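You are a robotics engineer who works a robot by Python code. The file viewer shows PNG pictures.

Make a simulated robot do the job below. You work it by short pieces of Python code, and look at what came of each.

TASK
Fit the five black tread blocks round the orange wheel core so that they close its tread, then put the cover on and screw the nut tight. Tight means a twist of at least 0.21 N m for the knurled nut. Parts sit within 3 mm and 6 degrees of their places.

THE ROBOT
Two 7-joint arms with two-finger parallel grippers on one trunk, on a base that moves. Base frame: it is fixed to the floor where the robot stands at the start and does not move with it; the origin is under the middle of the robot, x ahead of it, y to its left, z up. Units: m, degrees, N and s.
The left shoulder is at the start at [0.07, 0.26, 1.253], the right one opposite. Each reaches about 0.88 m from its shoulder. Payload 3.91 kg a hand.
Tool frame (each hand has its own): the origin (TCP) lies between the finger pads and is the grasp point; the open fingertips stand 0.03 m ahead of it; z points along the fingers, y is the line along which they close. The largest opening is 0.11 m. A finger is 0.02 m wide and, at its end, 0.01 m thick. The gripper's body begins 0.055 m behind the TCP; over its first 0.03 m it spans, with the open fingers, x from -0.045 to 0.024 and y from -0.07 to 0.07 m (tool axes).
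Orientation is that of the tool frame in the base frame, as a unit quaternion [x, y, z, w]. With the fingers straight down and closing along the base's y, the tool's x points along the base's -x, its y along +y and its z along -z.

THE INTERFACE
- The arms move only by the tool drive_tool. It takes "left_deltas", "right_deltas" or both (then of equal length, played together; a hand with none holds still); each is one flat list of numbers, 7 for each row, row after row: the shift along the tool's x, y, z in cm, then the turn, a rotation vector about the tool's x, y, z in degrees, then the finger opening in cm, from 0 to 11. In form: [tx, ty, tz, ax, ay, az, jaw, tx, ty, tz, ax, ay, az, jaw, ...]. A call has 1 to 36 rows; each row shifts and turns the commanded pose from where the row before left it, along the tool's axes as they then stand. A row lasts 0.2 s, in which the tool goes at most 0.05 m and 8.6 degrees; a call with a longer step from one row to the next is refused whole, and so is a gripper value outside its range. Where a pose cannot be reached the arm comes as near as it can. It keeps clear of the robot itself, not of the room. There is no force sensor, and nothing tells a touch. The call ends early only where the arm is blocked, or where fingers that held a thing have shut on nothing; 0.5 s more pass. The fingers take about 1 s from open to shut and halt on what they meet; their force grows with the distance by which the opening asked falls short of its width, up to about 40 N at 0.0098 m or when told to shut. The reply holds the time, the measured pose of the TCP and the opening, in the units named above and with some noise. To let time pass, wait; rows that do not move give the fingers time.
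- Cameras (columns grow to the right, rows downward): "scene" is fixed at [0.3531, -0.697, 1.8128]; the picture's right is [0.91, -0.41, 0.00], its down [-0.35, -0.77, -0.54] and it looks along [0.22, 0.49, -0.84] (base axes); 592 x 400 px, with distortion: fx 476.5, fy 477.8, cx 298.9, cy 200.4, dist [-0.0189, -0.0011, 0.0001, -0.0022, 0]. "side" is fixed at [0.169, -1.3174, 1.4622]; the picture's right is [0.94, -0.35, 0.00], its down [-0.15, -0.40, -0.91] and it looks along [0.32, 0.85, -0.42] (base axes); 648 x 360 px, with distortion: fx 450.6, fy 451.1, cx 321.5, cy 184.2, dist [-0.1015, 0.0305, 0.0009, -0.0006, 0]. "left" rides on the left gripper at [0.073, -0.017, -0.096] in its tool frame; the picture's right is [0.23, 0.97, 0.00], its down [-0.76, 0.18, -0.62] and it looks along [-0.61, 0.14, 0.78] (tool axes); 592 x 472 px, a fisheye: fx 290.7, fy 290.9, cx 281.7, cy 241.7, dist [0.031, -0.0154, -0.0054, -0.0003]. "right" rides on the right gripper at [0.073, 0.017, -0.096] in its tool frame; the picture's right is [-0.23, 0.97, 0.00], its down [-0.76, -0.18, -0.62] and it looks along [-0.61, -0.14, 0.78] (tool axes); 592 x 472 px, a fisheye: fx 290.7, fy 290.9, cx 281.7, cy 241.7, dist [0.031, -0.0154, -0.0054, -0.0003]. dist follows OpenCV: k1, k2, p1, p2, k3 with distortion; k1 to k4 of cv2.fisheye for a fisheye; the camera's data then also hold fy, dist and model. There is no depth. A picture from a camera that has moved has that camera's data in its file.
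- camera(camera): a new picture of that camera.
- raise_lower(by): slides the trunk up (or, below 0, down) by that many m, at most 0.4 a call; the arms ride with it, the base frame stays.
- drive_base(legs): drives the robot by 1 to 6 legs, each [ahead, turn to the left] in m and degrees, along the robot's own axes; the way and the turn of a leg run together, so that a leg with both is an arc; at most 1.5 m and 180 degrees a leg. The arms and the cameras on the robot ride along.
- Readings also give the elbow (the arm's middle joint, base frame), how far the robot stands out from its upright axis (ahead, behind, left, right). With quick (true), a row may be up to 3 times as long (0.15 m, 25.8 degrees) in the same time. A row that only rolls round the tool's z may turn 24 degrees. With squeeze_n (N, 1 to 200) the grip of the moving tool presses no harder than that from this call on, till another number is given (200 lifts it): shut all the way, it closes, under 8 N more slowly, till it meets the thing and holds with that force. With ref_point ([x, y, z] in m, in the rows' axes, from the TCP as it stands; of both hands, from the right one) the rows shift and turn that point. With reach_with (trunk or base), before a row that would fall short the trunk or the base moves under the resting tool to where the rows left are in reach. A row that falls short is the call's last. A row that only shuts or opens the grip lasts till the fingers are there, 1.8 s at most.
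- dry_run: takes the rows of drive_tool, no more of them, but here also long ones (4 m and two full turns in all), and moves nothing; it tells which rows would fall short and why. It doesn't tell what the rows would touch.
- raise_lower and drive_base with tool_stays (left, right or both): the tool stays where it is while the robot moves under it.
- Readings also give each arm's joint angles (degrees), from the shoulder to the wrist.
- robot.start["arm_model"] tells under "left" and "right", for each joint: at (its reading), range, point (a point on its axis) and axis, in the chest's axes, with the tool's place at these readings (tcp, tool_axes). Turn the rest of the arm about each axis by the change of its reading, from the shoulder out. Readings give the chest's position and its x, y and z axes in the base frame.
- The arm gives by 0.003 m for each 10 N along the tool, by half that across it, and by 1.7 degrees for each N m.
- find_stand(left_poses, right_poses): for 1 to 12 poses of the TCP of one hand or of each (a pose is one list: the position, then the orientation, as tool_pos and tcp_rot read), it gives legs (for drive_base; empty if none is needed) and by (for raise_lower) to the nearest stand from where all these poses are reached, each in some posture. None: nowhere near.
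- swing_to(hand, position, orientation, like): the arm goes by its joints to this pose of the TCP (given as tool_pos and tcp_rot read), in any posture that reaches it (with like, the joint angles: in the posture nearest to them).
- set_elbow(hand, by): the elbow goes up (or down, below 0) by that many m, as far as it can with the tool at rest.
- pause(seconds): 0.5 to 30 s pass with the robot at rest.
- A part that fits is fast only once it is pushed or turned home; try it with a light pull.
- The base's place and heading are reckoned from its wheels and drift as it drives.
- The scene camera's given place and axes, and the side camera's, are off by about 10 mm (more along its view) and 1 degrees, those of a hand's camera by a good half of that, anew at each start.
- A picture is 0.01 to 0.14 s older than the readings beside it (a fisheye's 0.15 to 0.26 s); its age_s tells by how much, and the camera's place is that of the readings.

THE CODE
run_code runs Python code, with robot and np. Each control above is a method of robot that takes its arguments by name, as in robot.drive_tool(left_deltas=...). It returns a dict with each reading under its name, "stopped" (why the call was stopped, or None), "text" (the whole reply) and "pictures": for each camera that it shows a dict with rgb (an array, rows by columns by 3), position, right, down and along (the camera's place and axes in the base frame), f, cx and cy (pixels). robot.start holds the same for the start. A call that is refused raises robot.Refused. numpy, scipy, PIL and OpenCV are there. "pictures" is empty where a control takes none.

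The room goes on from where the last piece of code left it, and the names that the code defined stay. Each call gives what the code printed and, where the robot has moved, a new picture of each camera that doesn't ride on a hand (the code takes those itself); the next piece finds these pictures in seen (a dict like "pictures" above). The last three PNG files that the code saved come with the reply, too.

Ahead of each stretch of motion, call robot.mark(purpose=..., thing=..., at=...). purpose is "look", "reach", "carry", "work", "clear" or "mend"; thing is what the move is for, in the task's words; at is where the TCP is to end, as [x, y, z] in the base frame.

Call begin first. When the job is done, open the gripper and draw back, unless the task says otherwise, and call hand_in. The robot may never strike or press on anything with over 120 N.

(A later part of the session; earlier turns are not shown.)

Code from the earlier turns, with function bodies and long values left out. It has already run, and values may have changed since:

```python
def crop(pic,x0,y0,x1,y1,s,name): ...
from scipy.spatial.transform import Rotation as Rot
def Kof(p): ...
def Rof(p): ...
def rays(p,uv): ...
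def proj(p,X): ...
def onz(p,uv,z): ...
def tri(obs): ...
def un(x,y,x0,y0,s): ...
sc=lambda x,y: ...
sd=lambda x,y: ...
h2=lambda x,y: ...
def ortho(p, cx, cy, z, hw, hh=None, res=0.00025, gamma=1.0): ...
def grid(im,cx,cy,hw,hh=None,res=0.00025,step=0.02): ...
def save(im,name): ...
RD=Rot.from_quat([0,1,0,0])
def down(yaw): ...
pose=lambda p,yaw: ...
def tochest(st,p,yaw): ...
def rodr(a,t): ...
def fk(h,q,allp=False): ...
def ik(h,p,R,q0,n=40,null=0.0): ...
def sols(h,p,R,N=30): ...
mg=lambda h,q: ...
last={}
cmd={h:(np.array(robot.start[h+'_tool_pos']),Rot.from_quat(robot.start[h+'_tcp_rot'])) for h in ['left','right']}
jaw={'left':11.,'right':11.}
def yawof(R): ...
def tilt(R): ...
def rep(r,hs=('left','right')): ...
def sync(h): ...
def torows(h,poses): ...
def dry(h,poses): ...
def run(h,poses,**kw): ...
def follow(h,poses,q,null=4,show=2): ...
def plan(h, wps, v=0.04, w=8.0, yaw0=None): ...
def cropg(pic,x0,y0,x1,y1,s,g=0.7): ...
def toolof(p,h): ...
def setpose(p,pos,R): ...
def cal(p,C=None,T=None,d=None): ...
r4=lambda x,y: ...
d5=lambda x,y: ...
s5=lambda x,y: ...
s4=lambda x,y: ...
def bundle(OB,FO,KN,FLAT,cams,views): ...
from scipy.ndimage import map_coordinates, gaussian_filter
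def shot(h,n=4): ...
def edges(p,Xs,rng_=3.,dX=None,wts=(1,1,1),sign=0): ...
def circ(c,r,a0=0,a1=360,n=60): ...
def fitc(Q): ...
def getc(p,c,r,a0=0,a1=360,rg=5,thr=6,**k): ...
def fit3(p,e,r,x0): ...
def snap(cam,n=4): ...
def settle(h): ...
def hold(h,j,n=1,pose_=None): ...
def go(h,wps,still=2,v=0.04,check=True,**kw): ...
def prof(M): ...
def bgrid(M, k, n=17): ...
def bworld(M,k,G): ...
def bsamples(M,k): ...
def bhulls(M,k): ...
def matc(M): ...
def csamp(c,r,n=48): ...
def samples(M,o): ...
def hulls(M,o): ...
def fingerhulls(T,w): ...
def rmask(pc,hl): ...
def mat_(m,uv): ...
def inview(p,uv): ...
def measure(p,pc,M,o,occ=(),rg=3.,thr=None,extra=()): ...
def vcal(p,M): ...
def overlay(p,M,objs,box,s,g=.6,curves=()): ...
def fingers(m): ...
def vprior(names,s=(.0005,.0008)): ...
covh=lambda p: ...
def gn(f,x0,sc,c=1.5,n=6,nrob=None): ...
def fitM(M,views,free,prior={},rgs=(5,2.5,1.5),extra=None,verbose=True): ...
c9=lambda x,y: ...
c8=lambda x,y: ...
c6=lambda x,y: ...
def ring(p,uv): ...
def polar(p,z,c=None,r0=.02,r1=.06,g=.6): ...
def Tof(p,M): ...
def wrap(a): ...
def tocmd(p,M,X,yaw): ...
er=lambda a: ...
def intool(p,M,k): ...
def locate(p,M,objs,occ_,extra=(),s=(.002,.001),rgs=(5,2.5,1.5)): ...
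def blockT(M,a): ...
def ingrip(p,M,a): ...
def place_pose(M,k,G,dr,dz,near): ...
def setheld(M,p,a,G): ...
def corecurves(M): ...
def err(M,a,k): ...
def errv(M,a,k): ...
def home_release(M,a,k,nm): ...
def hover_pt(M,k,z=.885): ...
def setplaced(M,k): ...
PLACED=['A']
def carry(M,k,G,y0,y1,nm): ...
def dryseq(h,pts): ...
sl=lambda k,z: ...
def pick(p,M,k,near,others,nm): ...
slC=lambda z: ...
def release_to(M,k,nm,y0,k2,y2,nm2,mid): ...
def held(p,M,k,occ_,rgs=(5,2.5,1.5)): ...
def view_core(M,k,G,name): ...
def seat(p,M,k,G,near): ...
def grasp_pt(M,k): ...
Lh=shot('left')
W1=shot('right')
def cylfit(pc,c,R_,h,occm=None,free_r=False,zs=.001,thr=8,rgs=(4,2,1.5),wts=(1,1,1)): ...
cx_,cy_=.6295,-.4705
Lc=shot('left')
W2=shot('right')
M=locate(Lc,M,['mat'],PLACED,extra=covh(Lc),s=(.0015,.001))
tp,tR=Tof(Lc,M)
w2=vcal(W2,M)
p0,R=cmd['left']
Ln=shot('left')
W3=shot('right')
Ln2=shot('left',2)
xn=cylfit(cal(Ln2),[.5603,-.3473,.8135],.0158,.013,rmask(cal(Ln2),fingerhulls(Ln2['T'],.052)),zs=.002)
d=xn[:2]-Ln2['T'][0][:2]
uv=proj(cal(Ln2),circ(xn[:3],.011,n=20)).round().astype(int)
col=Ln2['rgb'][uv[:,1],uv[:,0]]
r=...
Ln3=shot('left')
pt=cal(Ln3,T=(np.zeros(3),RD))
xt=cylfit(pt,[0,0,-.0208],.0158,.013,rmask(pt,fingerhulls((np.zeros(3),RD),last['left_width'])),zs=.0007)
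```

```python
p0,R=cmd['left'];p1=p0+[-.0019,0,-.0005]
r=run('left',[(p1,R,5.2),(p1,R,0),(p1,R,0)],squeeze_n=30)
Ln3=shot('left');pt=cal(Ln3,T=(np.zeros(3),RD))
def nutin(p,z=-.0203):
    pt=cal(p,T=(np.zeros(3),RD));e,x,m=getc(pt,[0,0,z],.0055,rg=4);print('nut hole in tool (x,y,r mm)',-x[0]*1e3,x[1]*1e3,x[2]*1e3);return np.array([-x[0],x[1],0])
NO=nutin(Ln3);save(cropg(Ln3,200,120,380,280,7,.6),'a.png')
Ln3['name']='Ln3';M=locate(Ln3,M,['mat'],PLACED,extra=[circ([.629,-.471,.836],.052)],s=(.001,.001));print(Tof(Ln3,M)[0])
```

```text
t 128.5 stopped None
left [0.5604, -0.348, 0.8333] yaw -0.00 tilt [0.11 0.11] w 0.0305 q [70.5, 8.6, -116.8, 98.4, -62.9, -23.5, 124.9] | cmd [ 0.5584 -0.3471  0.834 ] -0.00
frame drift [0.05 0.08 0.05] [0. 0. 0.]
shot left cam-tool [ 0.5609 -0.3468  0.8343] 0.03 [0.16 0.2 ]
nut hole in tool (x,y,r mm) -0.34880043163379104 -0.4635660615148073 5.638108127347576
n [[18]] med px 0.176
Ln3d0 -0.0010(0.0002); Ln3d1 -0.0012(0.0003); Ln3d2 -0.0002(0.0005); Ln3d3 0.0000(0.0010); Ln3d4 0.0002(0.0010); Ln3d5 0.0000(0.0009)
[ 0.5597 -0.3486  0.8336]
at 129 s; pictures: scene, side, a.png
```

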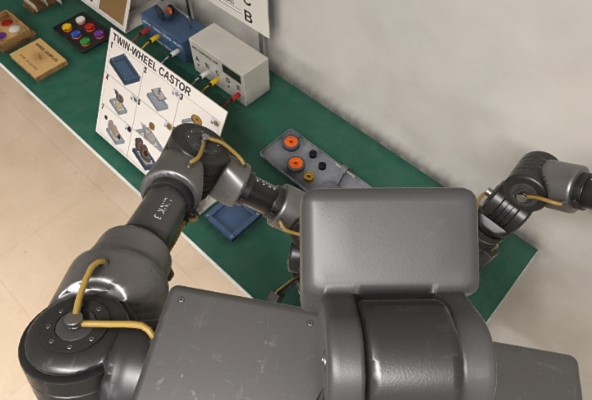

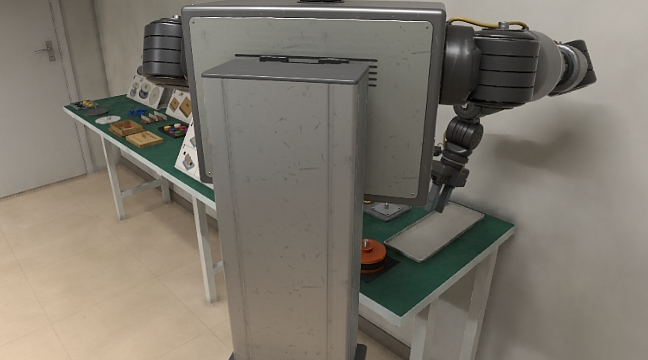

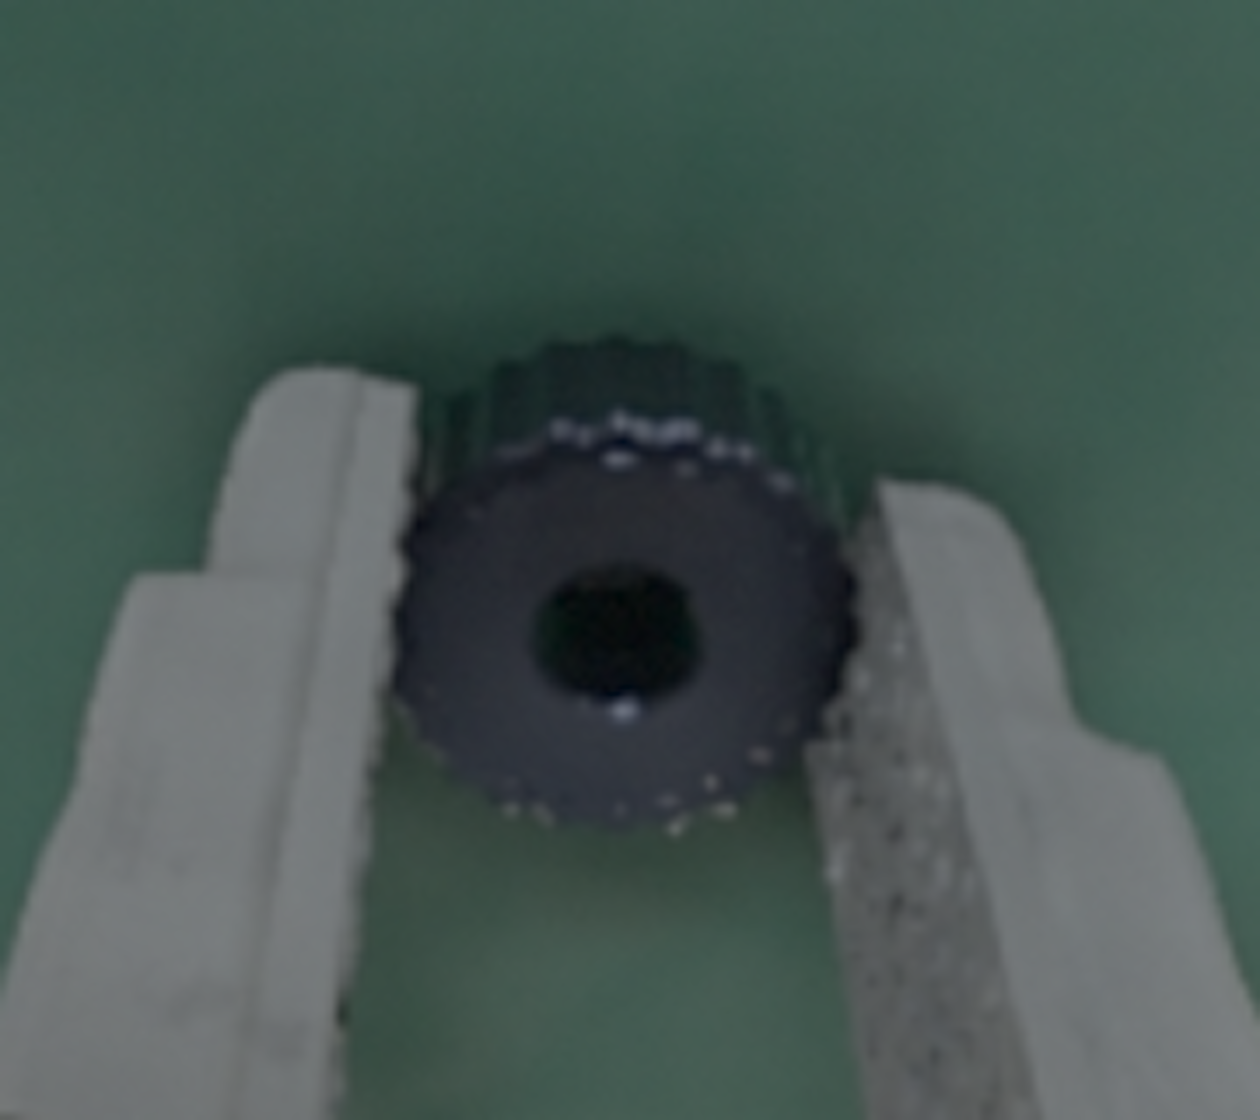

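```python
p0,R=cmd['left']
robot.mark(purpose='carry',thing='knurled nut',at=[.629,-.471,.89])
r=go('left',[(p0[0],p0[1],.862,361,0,.02),(.59,-.40,.912,366,0,.03),(.626,-.466,.921,371,0,.025),(.6292,-.4707,.907,372,0,.01)],still=3)
def look(nm):
    global M
    a=shot('left');a['name']=nm;b=shot('right');b['name']='W'+nm;b['T']=W1['T']
    hl=[np.r_[circ([.629,-.471,.836],.052),circ([.629,-.471,.81],.056)]]
    M=locate(a,M,['mat'],PLACED,extra=hl,s=(.001,.001),rgs=(4,2,1.5));T=Tof(a,M)
    M=locate(b,M,['mat'],PLACED,extra=hl+fingerhulls(T,a['w']),s=(.0007,.0005),rgs=(2,1.5))
    print('TOOL by vision',T[0],'yaw %.2f'%yawof(T[1]));return a,b,T
La,Wa,T=look('La');NO=nutin(La);print('nut by left',T[0]+T[1].apply(NO+[0,0,.03]))
la=vcal(La,M);wa=vcal(Wa,M);nh=[T[0]+T[1].apply(np.r_[circ([0,0,.02],.017),circ([0,0,.034],.017)])]
x=cylfit(la,[.629,-.471,.8362],.050,.008,rmask(la,fingerhulls(T,.0305)+nh),zs=.0004,wts=(1,0,0),thr=15)
x=cylfit(wa,T[0]+T[1].apply(NO+[0,0,.0203]),.0157,.0136,rmask(wa,fingerhulls(T,.0305)),zs=.0005)
cs=[circ([.629,-.471,.8646],.004),circ([.629,-.471,T[0][2]-.0203],.0157),circ([.629,-.471,T[0][2]-.0203],.0055),circ([.629,-.471,.848],.0177)]
save(np.hstack([overlay(La,M,[],(200,100,380,280),5,curves=cs),overlay(Wa,M,[],(50,130,150,230),9,curves=cs)]),'a.png')
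```

```text
t 131.2 stopped None
left [0.6293, -0.4706, 0.9089] yaw 12.05 tilt [ 0.15 -0.33] w 0.0305 q [76.7, -12.1, -112.7, 100.7, -72.4, -16.4, 160.7] | cmd [ 0.6292 -0.4707  0.907 ] 12.00
frame drift [0.05 0.05 0.04] [0. 0. 0.]
shot left cam-tool [ 0.6303 -0.4707  0.9094] 11.89 [ 0.21 -0.32]
frame drift [0.03 0.03 0.02] [0. 0. 0.]
shot right cam-tool [ 0.846  -0.4513  0.9227] -79.96 [-19.55  -1.53]
n [[28]] med px 0.122
Lad0 -0.0009(0.0001); Lad1 -0.0017(0.0001); Lad2 -0.0010(0.0002); Lad3 -0.0002(0.0010); Lad4 0.0002(0.0010); Lad5 -0.0002(0.0008)
n [[13]] med px 0.140
WLad0 0.0004(0.0004); WLad1 -0.0007(0.0002); WLad2 0.0000(0.0004); WLad3 -0.0001(0.0005); WLad4 -0.0000(0.0005); WLad5 0.0000(0.0005)
TOOL by vision [ 0.6289 -0.4723  0.9081] yaw 11.96
nut hole in tool (x,y,r mm) -0.773705375965826 0.4462070167166834 4.981486332626443
nut by left [ 0.6296 -0.4719  0.8781]
cyl [ 629.08 -470.84  836.35   50.12    7.05] [0.16 0.09 0.34 0.11 0.88] 34 0.12
cyl [ 629.62 -472.3   887.72   15.59   14.06] [1.02 0.43 0.49 0.14 0.28] 35 0.17
at 131 s; pictures: scene, side, a.png
```

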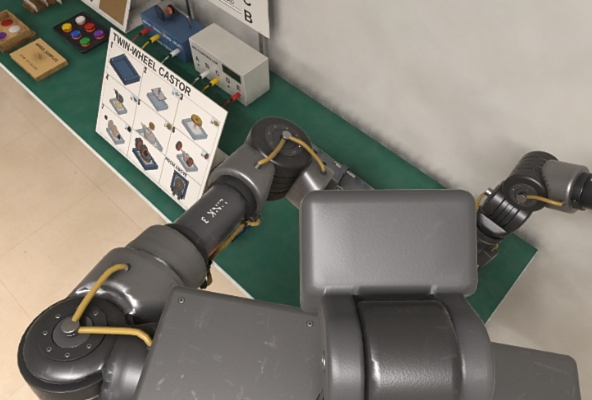

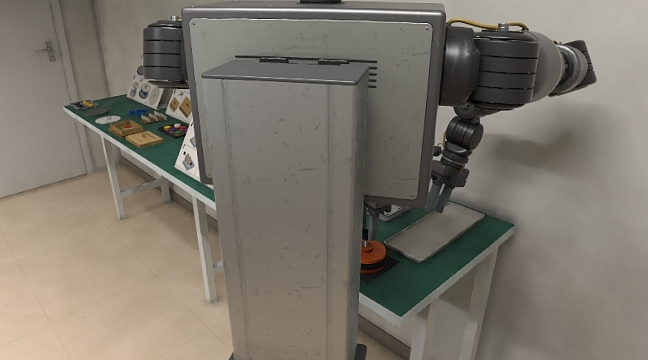

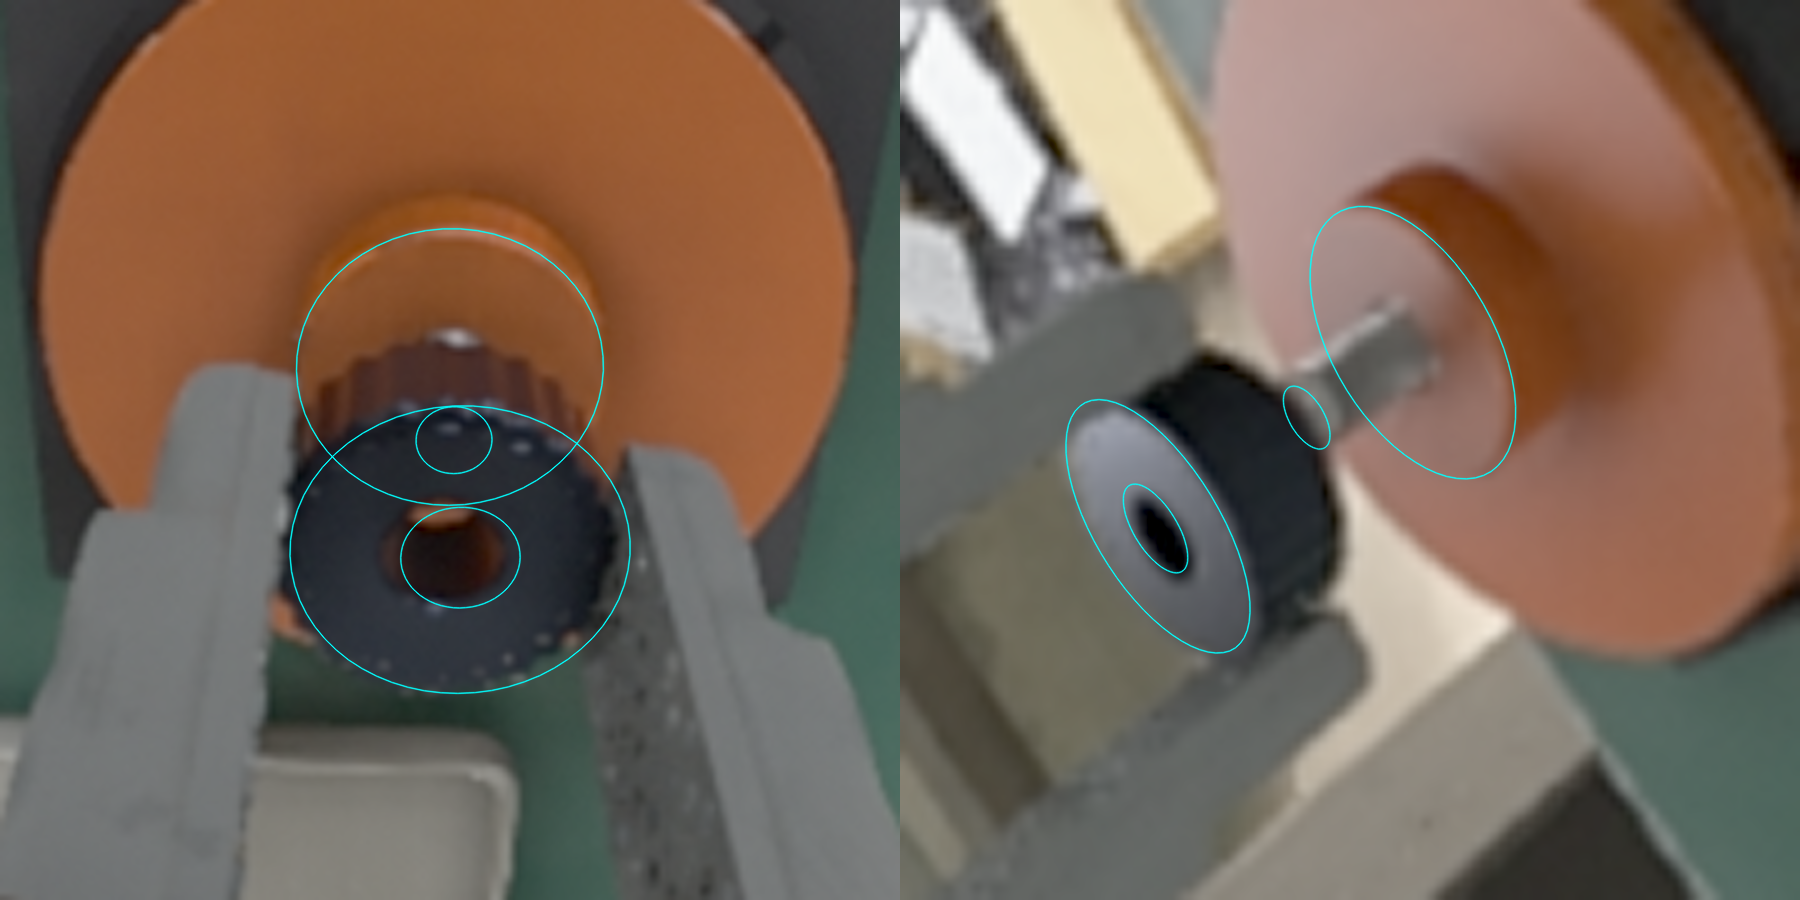

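```python
nx,ny=.6291,-.4697
r=go('left',[(nx,ny,.902,372,0,.003),(nx,ny,.893,372,0,.003)],still=0);print(r['chest axes'][2])
z=.893
while r['left_tool_pos'][2]-z<.0026 and z>.8805 and not r['stopped']:
    z-=.004;r=run('left',[(np.array([nx,ny,z+.002]),down(372),0),(np.array([nx,ny,z]),down(372),0)]);print(r['chest axes'][2])
r=robot.pause(seconds=.5);rep(r,['left'])
def show(a,b,T):
    cs=[circ([.629,-.471,T[0][2]-.0203],.0157),circ([.629,-.471,.848],.0177)]
    save(np.hstack([cropg(a,170,60,410,300,4,.6),overlay(b,M,[],(60,100,180,220),8,curves=cs)]),'a.png')
Lb,Wb,T=look('Lb');show(Lb,Wb,T)
```

```text
t 132.7 stopped None
left [0.6292, -0.4687, 0.8943] yaw 11.93 tilt [ 0.15 -0.33] w 0.0305 q [75.2, -11.8, -113.9, 98.9, -71.2, -17.5, 158.8] | cmd [ 0.6291 -0.4697  0.893 ] 12.00
[0.0002, -0.0001, 1.0]
t 133.3 stopped None
left [0.628, -0.47, 0.8917] yaw 11.93 tilt [ 0.02 -0.23] w 0.0305 q [74.8, -12.0, -114.2, 98.5, -71.2, -17.6, 158.5] | cmd [ 0.6291 -0.4697  0.889 ] 12.00
[0.0, -0.0004, 1.0]
t 133.8 stopped None
left [0.628, -0.47, 0.8917] yaw 11.93 tilt [ 0.14 -0.22] w 0.0305 q [74.9, -12.0, -114.1, 98.5, -71.2, -17.6, 158.5] | cmd [ 0.6291 -0.4697  0.889 ] 12.00
frame drift [0.02 0.04 0.05] [0. 0. 0.]
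shot left cam-tool [ 0.6303 -0.4697  0.8922] 11.83 [ 0.09 -0.17]
frame drift [0.03 0.02 0.03] [0. 0. 0.]
shot right cam-tool [ 0.8459 -0.4518  0.9228] -79.96 [-19.55  -1.51]
n [[26]] med px 0.147
Lbd0 -0.0012(0.0001); Lbd1 -0.0010(0.0001); Lbd2 -0.0005(0.0002); Lbd3 -0.0001(0.0010); Lbd4 0.0001(0.0010); Lbd5 -0.0005(0.0008)
n [[11]] med px 0.098
WLbd0 0.0003(0.0004); WLbd1 -0.0007(0.0003); WLbd2 0.0003(0.0004); WLbd3 -0.0000(0.0005); WLbd4 0.0000(0.0005); WLbd5 0.0001(0.0005)
TOOL by vision [ 0.628  -0.4708  0.8915] yaw 11.86
at 134 s; pictures: scene, side, a.png
```

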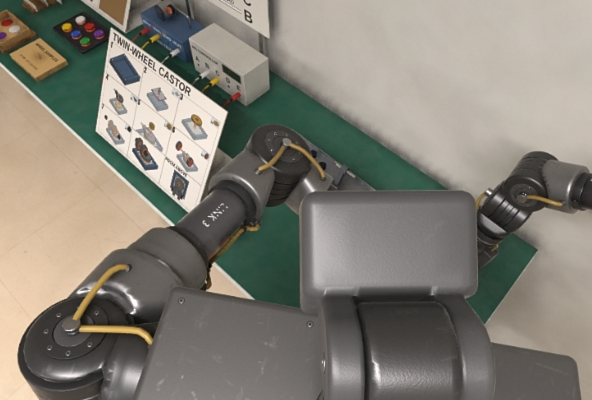

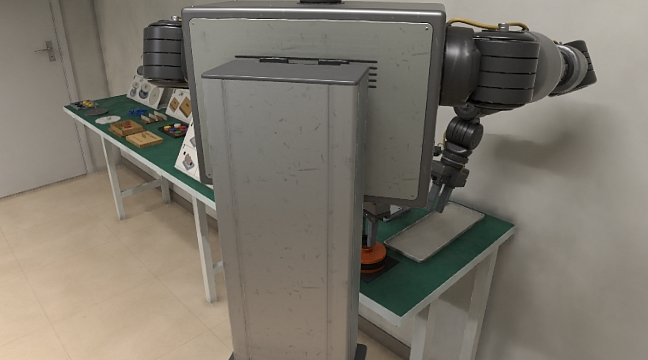

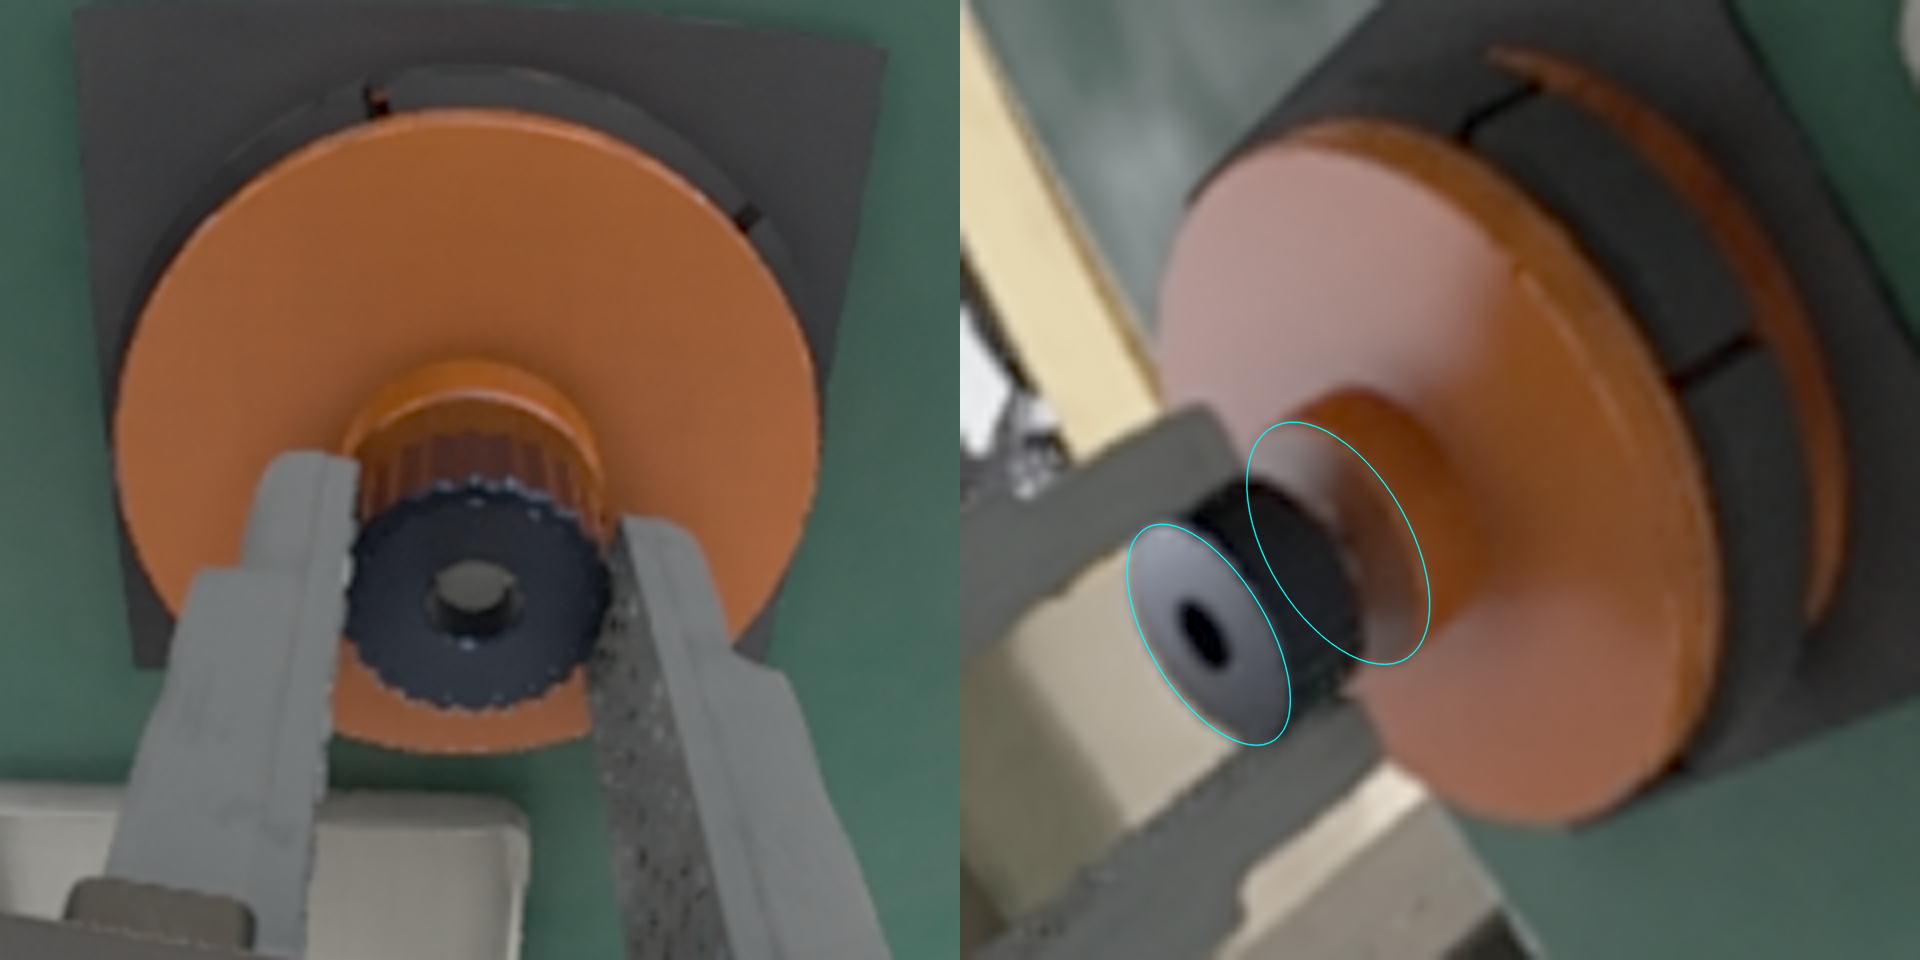

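```python
YAW=372.
def turn(d,dz,step=8.3,still=2,**kw):
    global YAW
    p0,R=cmd['left'];n=int(np.ceil(abs(d)/step))
    ps=[(p0+[0,0,dz*i/n],down(YAW+d*i/n),jaw['left']) for i in range(1,n+1)];ps+=[ps[-1]]*still
    r=run('left',ps,**kw);YAW+=d
    print('yaw lag %.2f  z lag %.1f mm'%(wrap(yawof(Rot.from_quat(r['left_tcp_rot']))-YAW),(r['left_tool_pos'][2]-cmd['left'][0][2])*1e3),r['chest axes'][2],r.get("left joints allow a turn about the tool's z of"));return r
def seams(b):
    pc=vcal(b,M);a=np.arange(-50,95,.1);I=0
    for z in np.linspace(.814,.822,5):
        uv=proj(pc,np.c_[.629+.054*np.cos(np.radians(a)),-.471+.054*np.sin(np.radians(a)),np.full(len(a),z)]);I=I+map_coordinates(b['rgb'][...,1].astype(float),[uv[:,1],uv[:,0]],order=3)/5
    from scipy.signal import find_peaks
    k,_=find_peaks(-gaussian_filter(I,5),prominence=4);print('seams at',a[k].round(1))
seams(Wb)
robot.mark(purpose='work',thing='knurled nut',at=[.629,-.471,.882])
r=turn(-124,-.0015)
Lt1,Wt1,T=look('Lt1');show(Lt1,Wt1,T);seams(Wt1)
```

```text
seams at [14.3 62.4]
t 137.3 stopped None
left [0.6283, -0.4699, 0.8912] yaw -111.70 tilt [0.09 0.06] w 0.0305 q [78.0, -13.8, -118.6, 98.8, -66.3, -15.4, 36.6] | cmd [ 0.6291 -0.4697  0.8875] -112.00
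yaw lag 0.30  z lag 3.7 mm [0.0, -0.0004, 1.0] [210.0, -140.0]
frame drift [0.02 0.01 0.02] [0. 0. 0.]
shot left cam-tool [ 0.6297 -0.4708  0.8909] -111.78 [0.07 0.1 ]
frame drift [0.04 0.04 0.03] [0. 0. 0.]
shot right cam-tool [ 0.846  -0.4518  0.9229] -79.97 [-19.54  -1.5 ]
n [[23]] med px 0.147
Lt1d0 0.0001(0.0001); Lt1d1 0.0004(0.0001); Lt1d2 -0.0003(0.0002); Lt1d3 0.0000(0.0010); Lt1d4 0.0000(0.0010); Lt1d5 0.0013(0.0009)
n [[14]] med px 0.086
WLt1d0 0.0001(0.0004); WLt1d1 -0.0006(0.0003); WLt1d2 0.0005(0.0004); WLt1d3 -0.0000(0.0005); WLt1d4 0.0001(0.0005); WLt1d5 0.0001(0.0005)
TOOL by vision [ 0.6291 -0.47    0.8907] yaw -111.67
seams at [14.1 62.2]
at 137 s; pictures: scene, side, a.png
```

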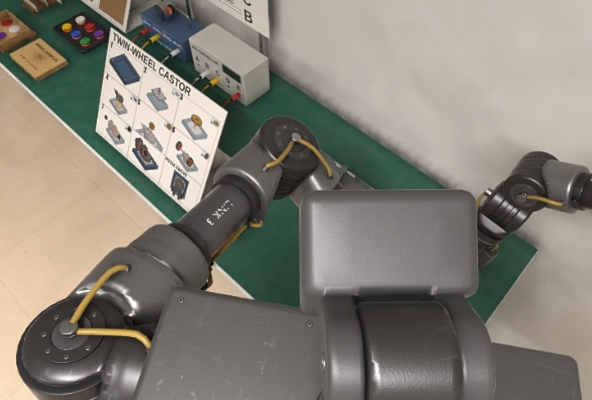

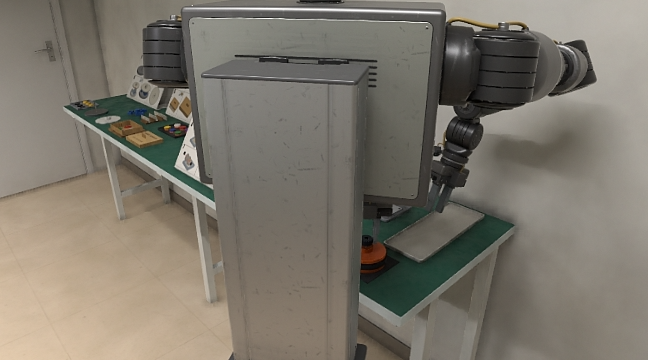

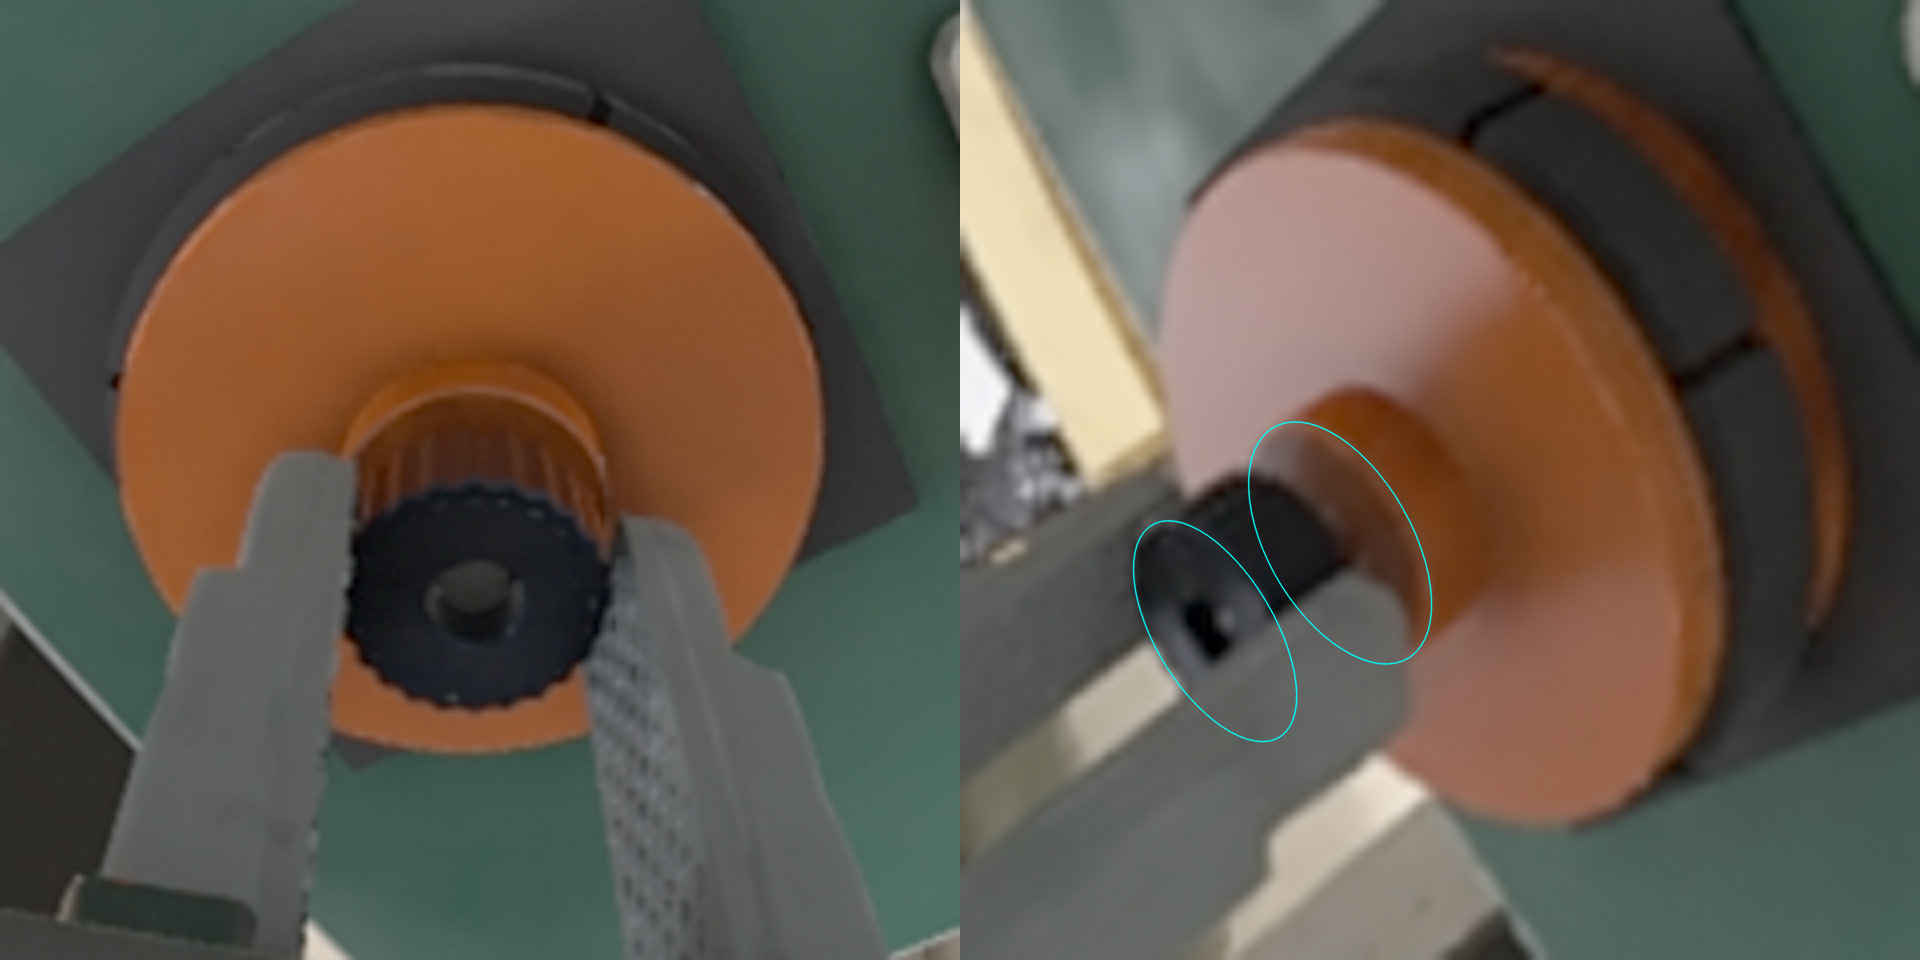

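```python
def depth(a):
    pt=cal(a,T=(np.zeros(3),RD));z=.8363-Tof(a,M)[0][2]
    m=rmask(pt,fingerhulls((np.zeros(3),RD),a['w']));c=np.array([0,0,z]);r_=.05
    for rg in(3,1.5):
        X=circ(c,r_,0,358,180);e,st=edges(pt,X,rg,wts=(1,0,0));uv=proj(pt,X);ok=st>15
        for d in([3,0],[-3,0],[0,3],[0,-3]):ok&=~mat_(m,uv+d)
        x,_=fitc(onz(pt,e[ok],z));c[:2]=x[:2];r_=x[2]
    o=pt['position'];c=o+(c-o)*.0501/r_;print('cover disc in tool: x %.2f y %.2f below %.2f mm'%(-c[0]*1e3,c[1]*1e3,-c[2]*1e3));return -c[2]
for a in(La,Lb,Lt1):depth(a)
r=turn(-198,0,step=18)
Lt2,Wt2,T=look('Lt2');show(Lt2,Wt2,T);seams(Wt2);depth(Lt2)
```

```text
cover disc in tool: x 0.10 y 1.76 below 71.53 mm
cover disc in tool: x -0.92 y -0.01 below 54.73 mm
cover disc in tool: x -0.17 y 0.13 below 54.09 mm
t 140.0 stopped None
left [0.63, -0.4694, 0.8902] yaw 50.31 tilt [0. 0.] w 0.0305 q [80.4, -15.2, -121.8, 99.3, -62.4, -13.7, -159.9] | cmd [ 0.6291 -0.4697  0.8875] 50.00
yaw lag 0.31  z lag 2.7 mm [0.0, -0.0001, 1.0] [20.0, -340.0]
frame drift [0.04 0.04 0.03] [0. 0. 0.]
shot left cam-tool [ 0.6298 -0.4704  0.8901] 50.20 [-0.12  0.04]
frame drift [0.04 0.02 0.03] [0. 0. 0.]
shot right cam-tool [ 0.846  -0.4516  0.9227] -79.96 [-19.55  -1.52]
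n [[27]] med px 0.611
Lt2d0 -0.0015(0.0001); Lt2d1 -0.0020(0.0001); Lt2d2 -0.0010(0.0003); Lt2d3 -0.0002(0.0010); Lt2d4 0.0001(0.0010); Lt2d5 0.0017(0.0009)
n [[12]] med px 0.140
WLt2d0 -0.0001(0.0004); WLt2d1 -0.0010(0.0003); WLt2d2 0.0004(0.0004); WLt2d3 -0.0001(0.0005); WLt2d4 0.0000(0.0005); WLt2d5 0.0002(0.0005)
TOOL by vision [ 0.6283 -0.4719  0.8891] yaw 50.36
seams at [14.2 62.2]
cover disc in tool: x -0.86 y -0.44 below 53.33 mm
at 140 s; pictures: scene, side, a.png
```

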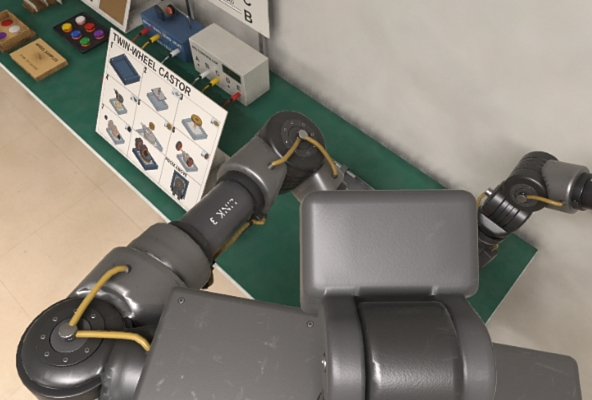

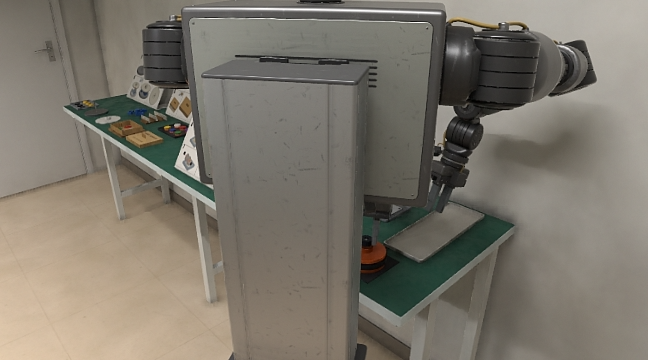

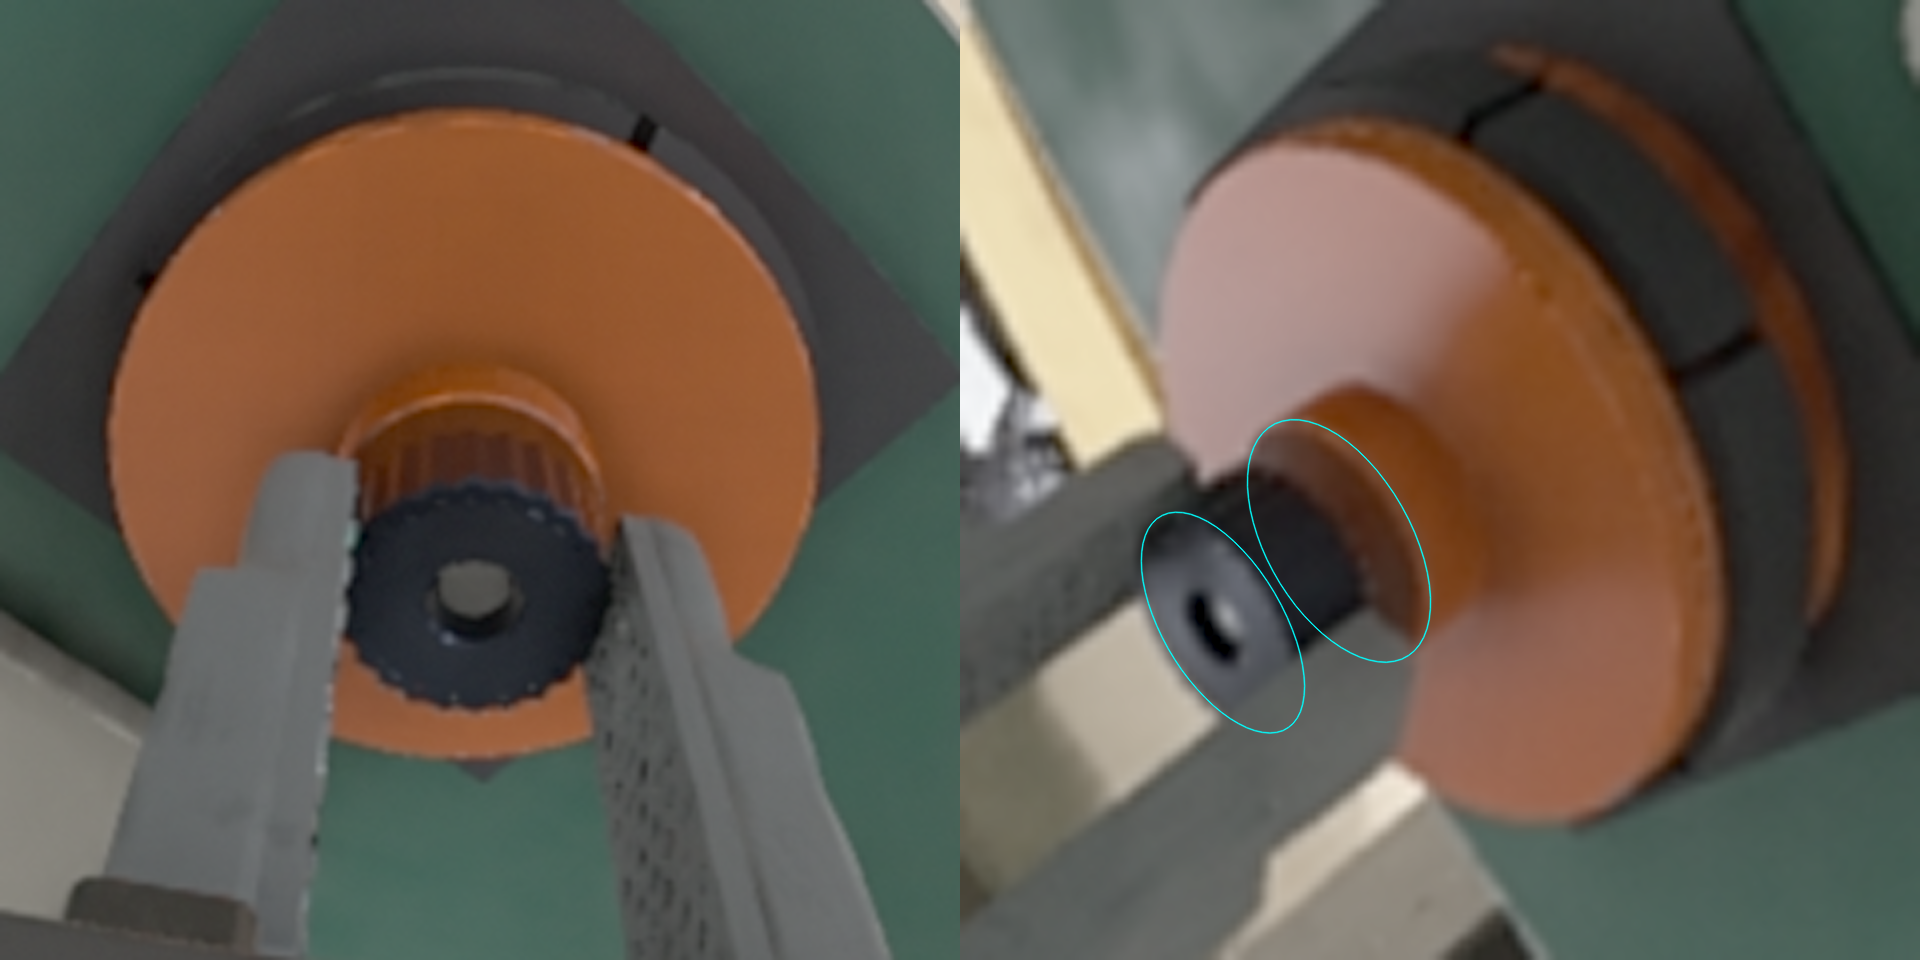

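```python
import io,contextlib
def quiet(f,*a,**k):
    with contextlib.redirect_stdout(io.StringIO()):return f(*a,**k)
def nutz(a):
    pt=cal(a,T=(np.zeros(3),RD));x=quiet(cylfit,pt,[0,0,-.0208],.0156,.0125,rmask(pt,fingerhulls((np.zeros(3),RD),a['w'])),zs=.002)
    o=pt['position'];c=o+(x[:3]-o)*(0-o[0])/(x[0]-o[0]);print('nut top on axis at tool z %.2f'%(-c[2]*1e3));return -c[2]
def status(nm):
    a,b,T=quiet(look,nm);print('tool',T[0],'yaw %.2f'%yawof(T[1]));seams(b);d=depth(a);n=nutz(a);print('NUT top above disc %.2f mm'%((d-n)*1e3));show(a,b,T);return a,b,d-n
def regrip(up=0.,back=324,sq=20):
    global YAW
    p0,R=cmd['left'];p0=p0+[0,0,up];n=int(np.ceil(back/23.5))
    ps=([(p0,R,0)] if up else [])+[(p0,R,4.2)]+[(p0,down(YAW+back*i/n),4.2) for i in range(1,n+1)];YAW+=back;ps+=[(p0,down(YAW),0)]
    return run('left',ps,squeeze_n=sq)
def stroke(d=-324,dz=-.00135,step=18):
    global YAW
    p0,R=cmd['left'];p0=p0+[0,0,dz];n=int(np.ceil(abs(d)/step))
    ps=[(p0,R,0)]+[(p0,down(YAW+d*i/n),0) for i in range(1,n+1)];ps+=[ps[-1]];r=run('left',ps);YAW+=d
    print('yaw lag %.2f  z lag %.1f mm'%(wrap(yawof(Rot.from_quat(r['left_tcp_rot']))-YAW),(r['left_tool_pos'][2]-cmd['left'][0][2])*1e3));return r
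for a in(Lb,Lt1,Lt2):nutz(a)
r=regrip(.001,322);assert not r['stopped'] and .029<r['left_width']<.032
r=stroke(-322);La_,Wa_,g=status('Lt3')
```

```text
nut top on axis at tool z 19.81
nut top on axis at tool z 19.06
nut top on axis at tool z 19.59
t 144.7 stopped None
left [0.6304, -0.4699, 0.8892] yaw 12.29 tilt [ 0.01 -0.11] w 0.0307 q [72.9, -11.4, -112.4, 97.6, -73.2, -19.1, 157.7] | cmd [ 0.6291 -0.4697  0.8885] 12.00
t 149.4 stopped None
left [0.6294, -0.4695, 0.8878] yaw 50.16 tilt [-0.26 -0.25] w 0.0305 q [80.2, -15.3, -122.1, 99.0, -62.0, -13.5, -160.3] | cmd [ 0.6291 -0.4697  0.8872] 50.00
yaw lag 0.16  z lag 0.6 mm
tool [ 0.6286 -0.4713  0.8878] yaw 50.13
seams at [13.8 61.9]
cover disc in tool: x -0.95 y -0.44 below 50.94 mm
nut top on axis at tool z 18.78
NUT top above disc 32.16 mm
at 149 s; pictures: scene, side, a.png
```

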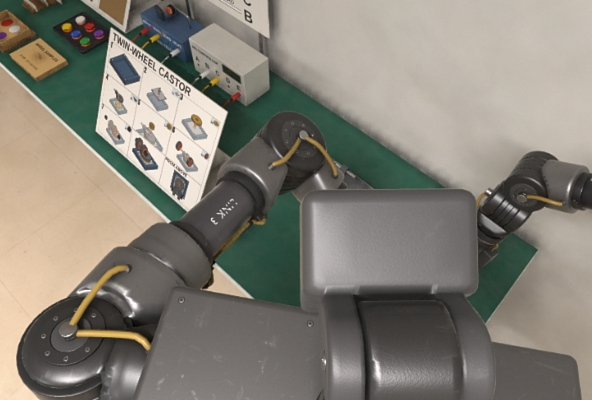

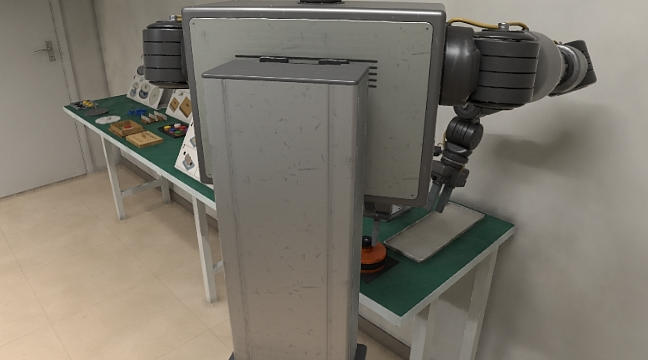

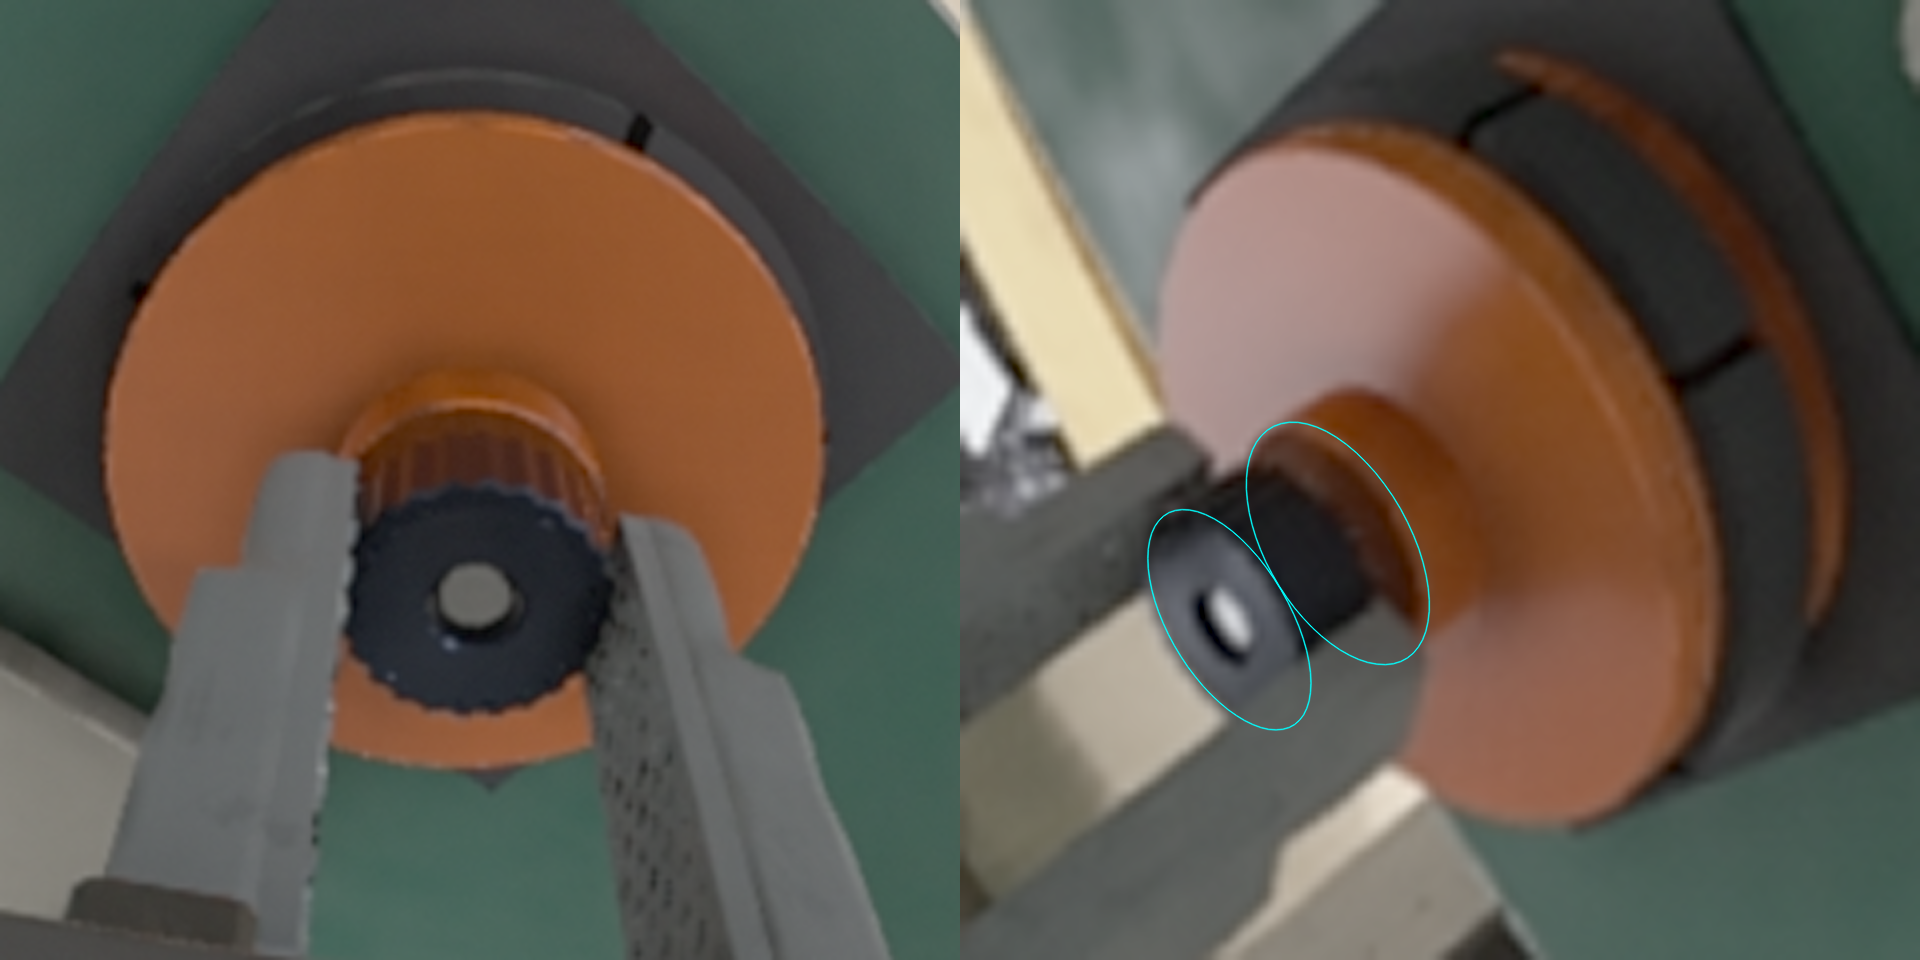

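```python
G_=[g]
for i,up_ in enumerate([.0007,.0003,.0002]):
    r=regrip(up_,322);assert not r['stopped'] and .029<r['left_width']<.032
    r=stroke(-322,-.0015);La_,Wa_,g=status('Lt%d'%(4+i));G_.append(g)
    if r['stopped'] or G_[-2]-g<.0007:break
print(np.array(G_)*1e3)
```

```text
t 154.7 stopped None
left [0.6302, -0.4707, 0.8894] yaw 12.05 tilt [ 0.04 -0.34] w 0.0298 q [72.4, -11.1, -111.6, 97.5, -74.0, -19.3, 157.0] | cmd [ 0.6291 -0.4697  0.8879] 12.00
t 158.9 stopped None
left [0.63, -0.4688, 0.888] yaw 49.80 tilt [0. 0.] w 0.0302 q [80.1, -15.2, -122.0, 99.1, -62.2, -14.0, -160.7] | cmd [ 0.6291 -0.4697  0.8864] 50.00
yaw lag -0.20  z lag 1.6 mm
tool [ 0.6309 -0.4697  0.8873] yaw 49.75
seams at [13.9 62.3]
cover disc in tool: x -0.14 y -0.43 below 51.21 mm
nut top on axis at tool z 22.35
NUT top above disc 28.86 mm
t 163.8 stopped None
left [0.6295, -0.469, 0.8877] yaw 12.29 tilt [ 0.14 -0.22] w 0.0302 q [73.4, -11.5, -113.1, 97.8, -72.4, -18.7, 157.8] | cmd [ 0.6291 -0.4697  0.8867] 12.00
t 168.2 stopped None
left [0.6291, -0.471, 0.8866] yaw 50.05 tilt [ 0.15 -0.06] w 0.0301 q [81.5, -16.3, -124.3, 99.2, -59.5, -13.0, -159.6] | cmd [ 0.6291 -0.4697  0.8852] 50.00
yaw lag 0.05  z lag 1.4 mm
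tool [ 0.6282 -0.4716  0.8859] yaw 49.99
seams at [13.8 61.9]
cover disc in tool: x -0.91 y -0.39 below 49.54 mm
nut top on axis at tool z 21.46
NUT top above disc 28.08 mm
t 173.1 stopped None
left [0.6299, -0.4699, 0.8874] yaw 12.05 tilt [ 0.01 -0.11] w 0.0302 q [72.4, -11.4, -112.3, 97.1, -73.4, -19.4, 157.0] | cmd [ 0.6291 -0.4697  0.8854] 12.00
t 177.3 stopped None
left [0.6284, -0.4711, 0.8849] yaw 50.67 tilt [-0.21 -0.1 ] w 0.03 q [80.3, -15.7, -122.9, 98.8, -61.4, -13.5, -159.7] | cmd [ 0.6291 -0.4697  0.8839] 50.00
yaw lag 0.67  z lag 1.0 mm
tool [ 0.6287 -0.4709  0.8859] yaw 50.64
seams at [21.7]
cover disc in tool: x 0.63 y -0.29 below 49.06 mm
nut top on axis at tool z 21.37
NUT top above disc 27.69 mm
[32.162  28.8595 28.0847 27.6909]
at 177 s; pictures: scene, side, a.png
```

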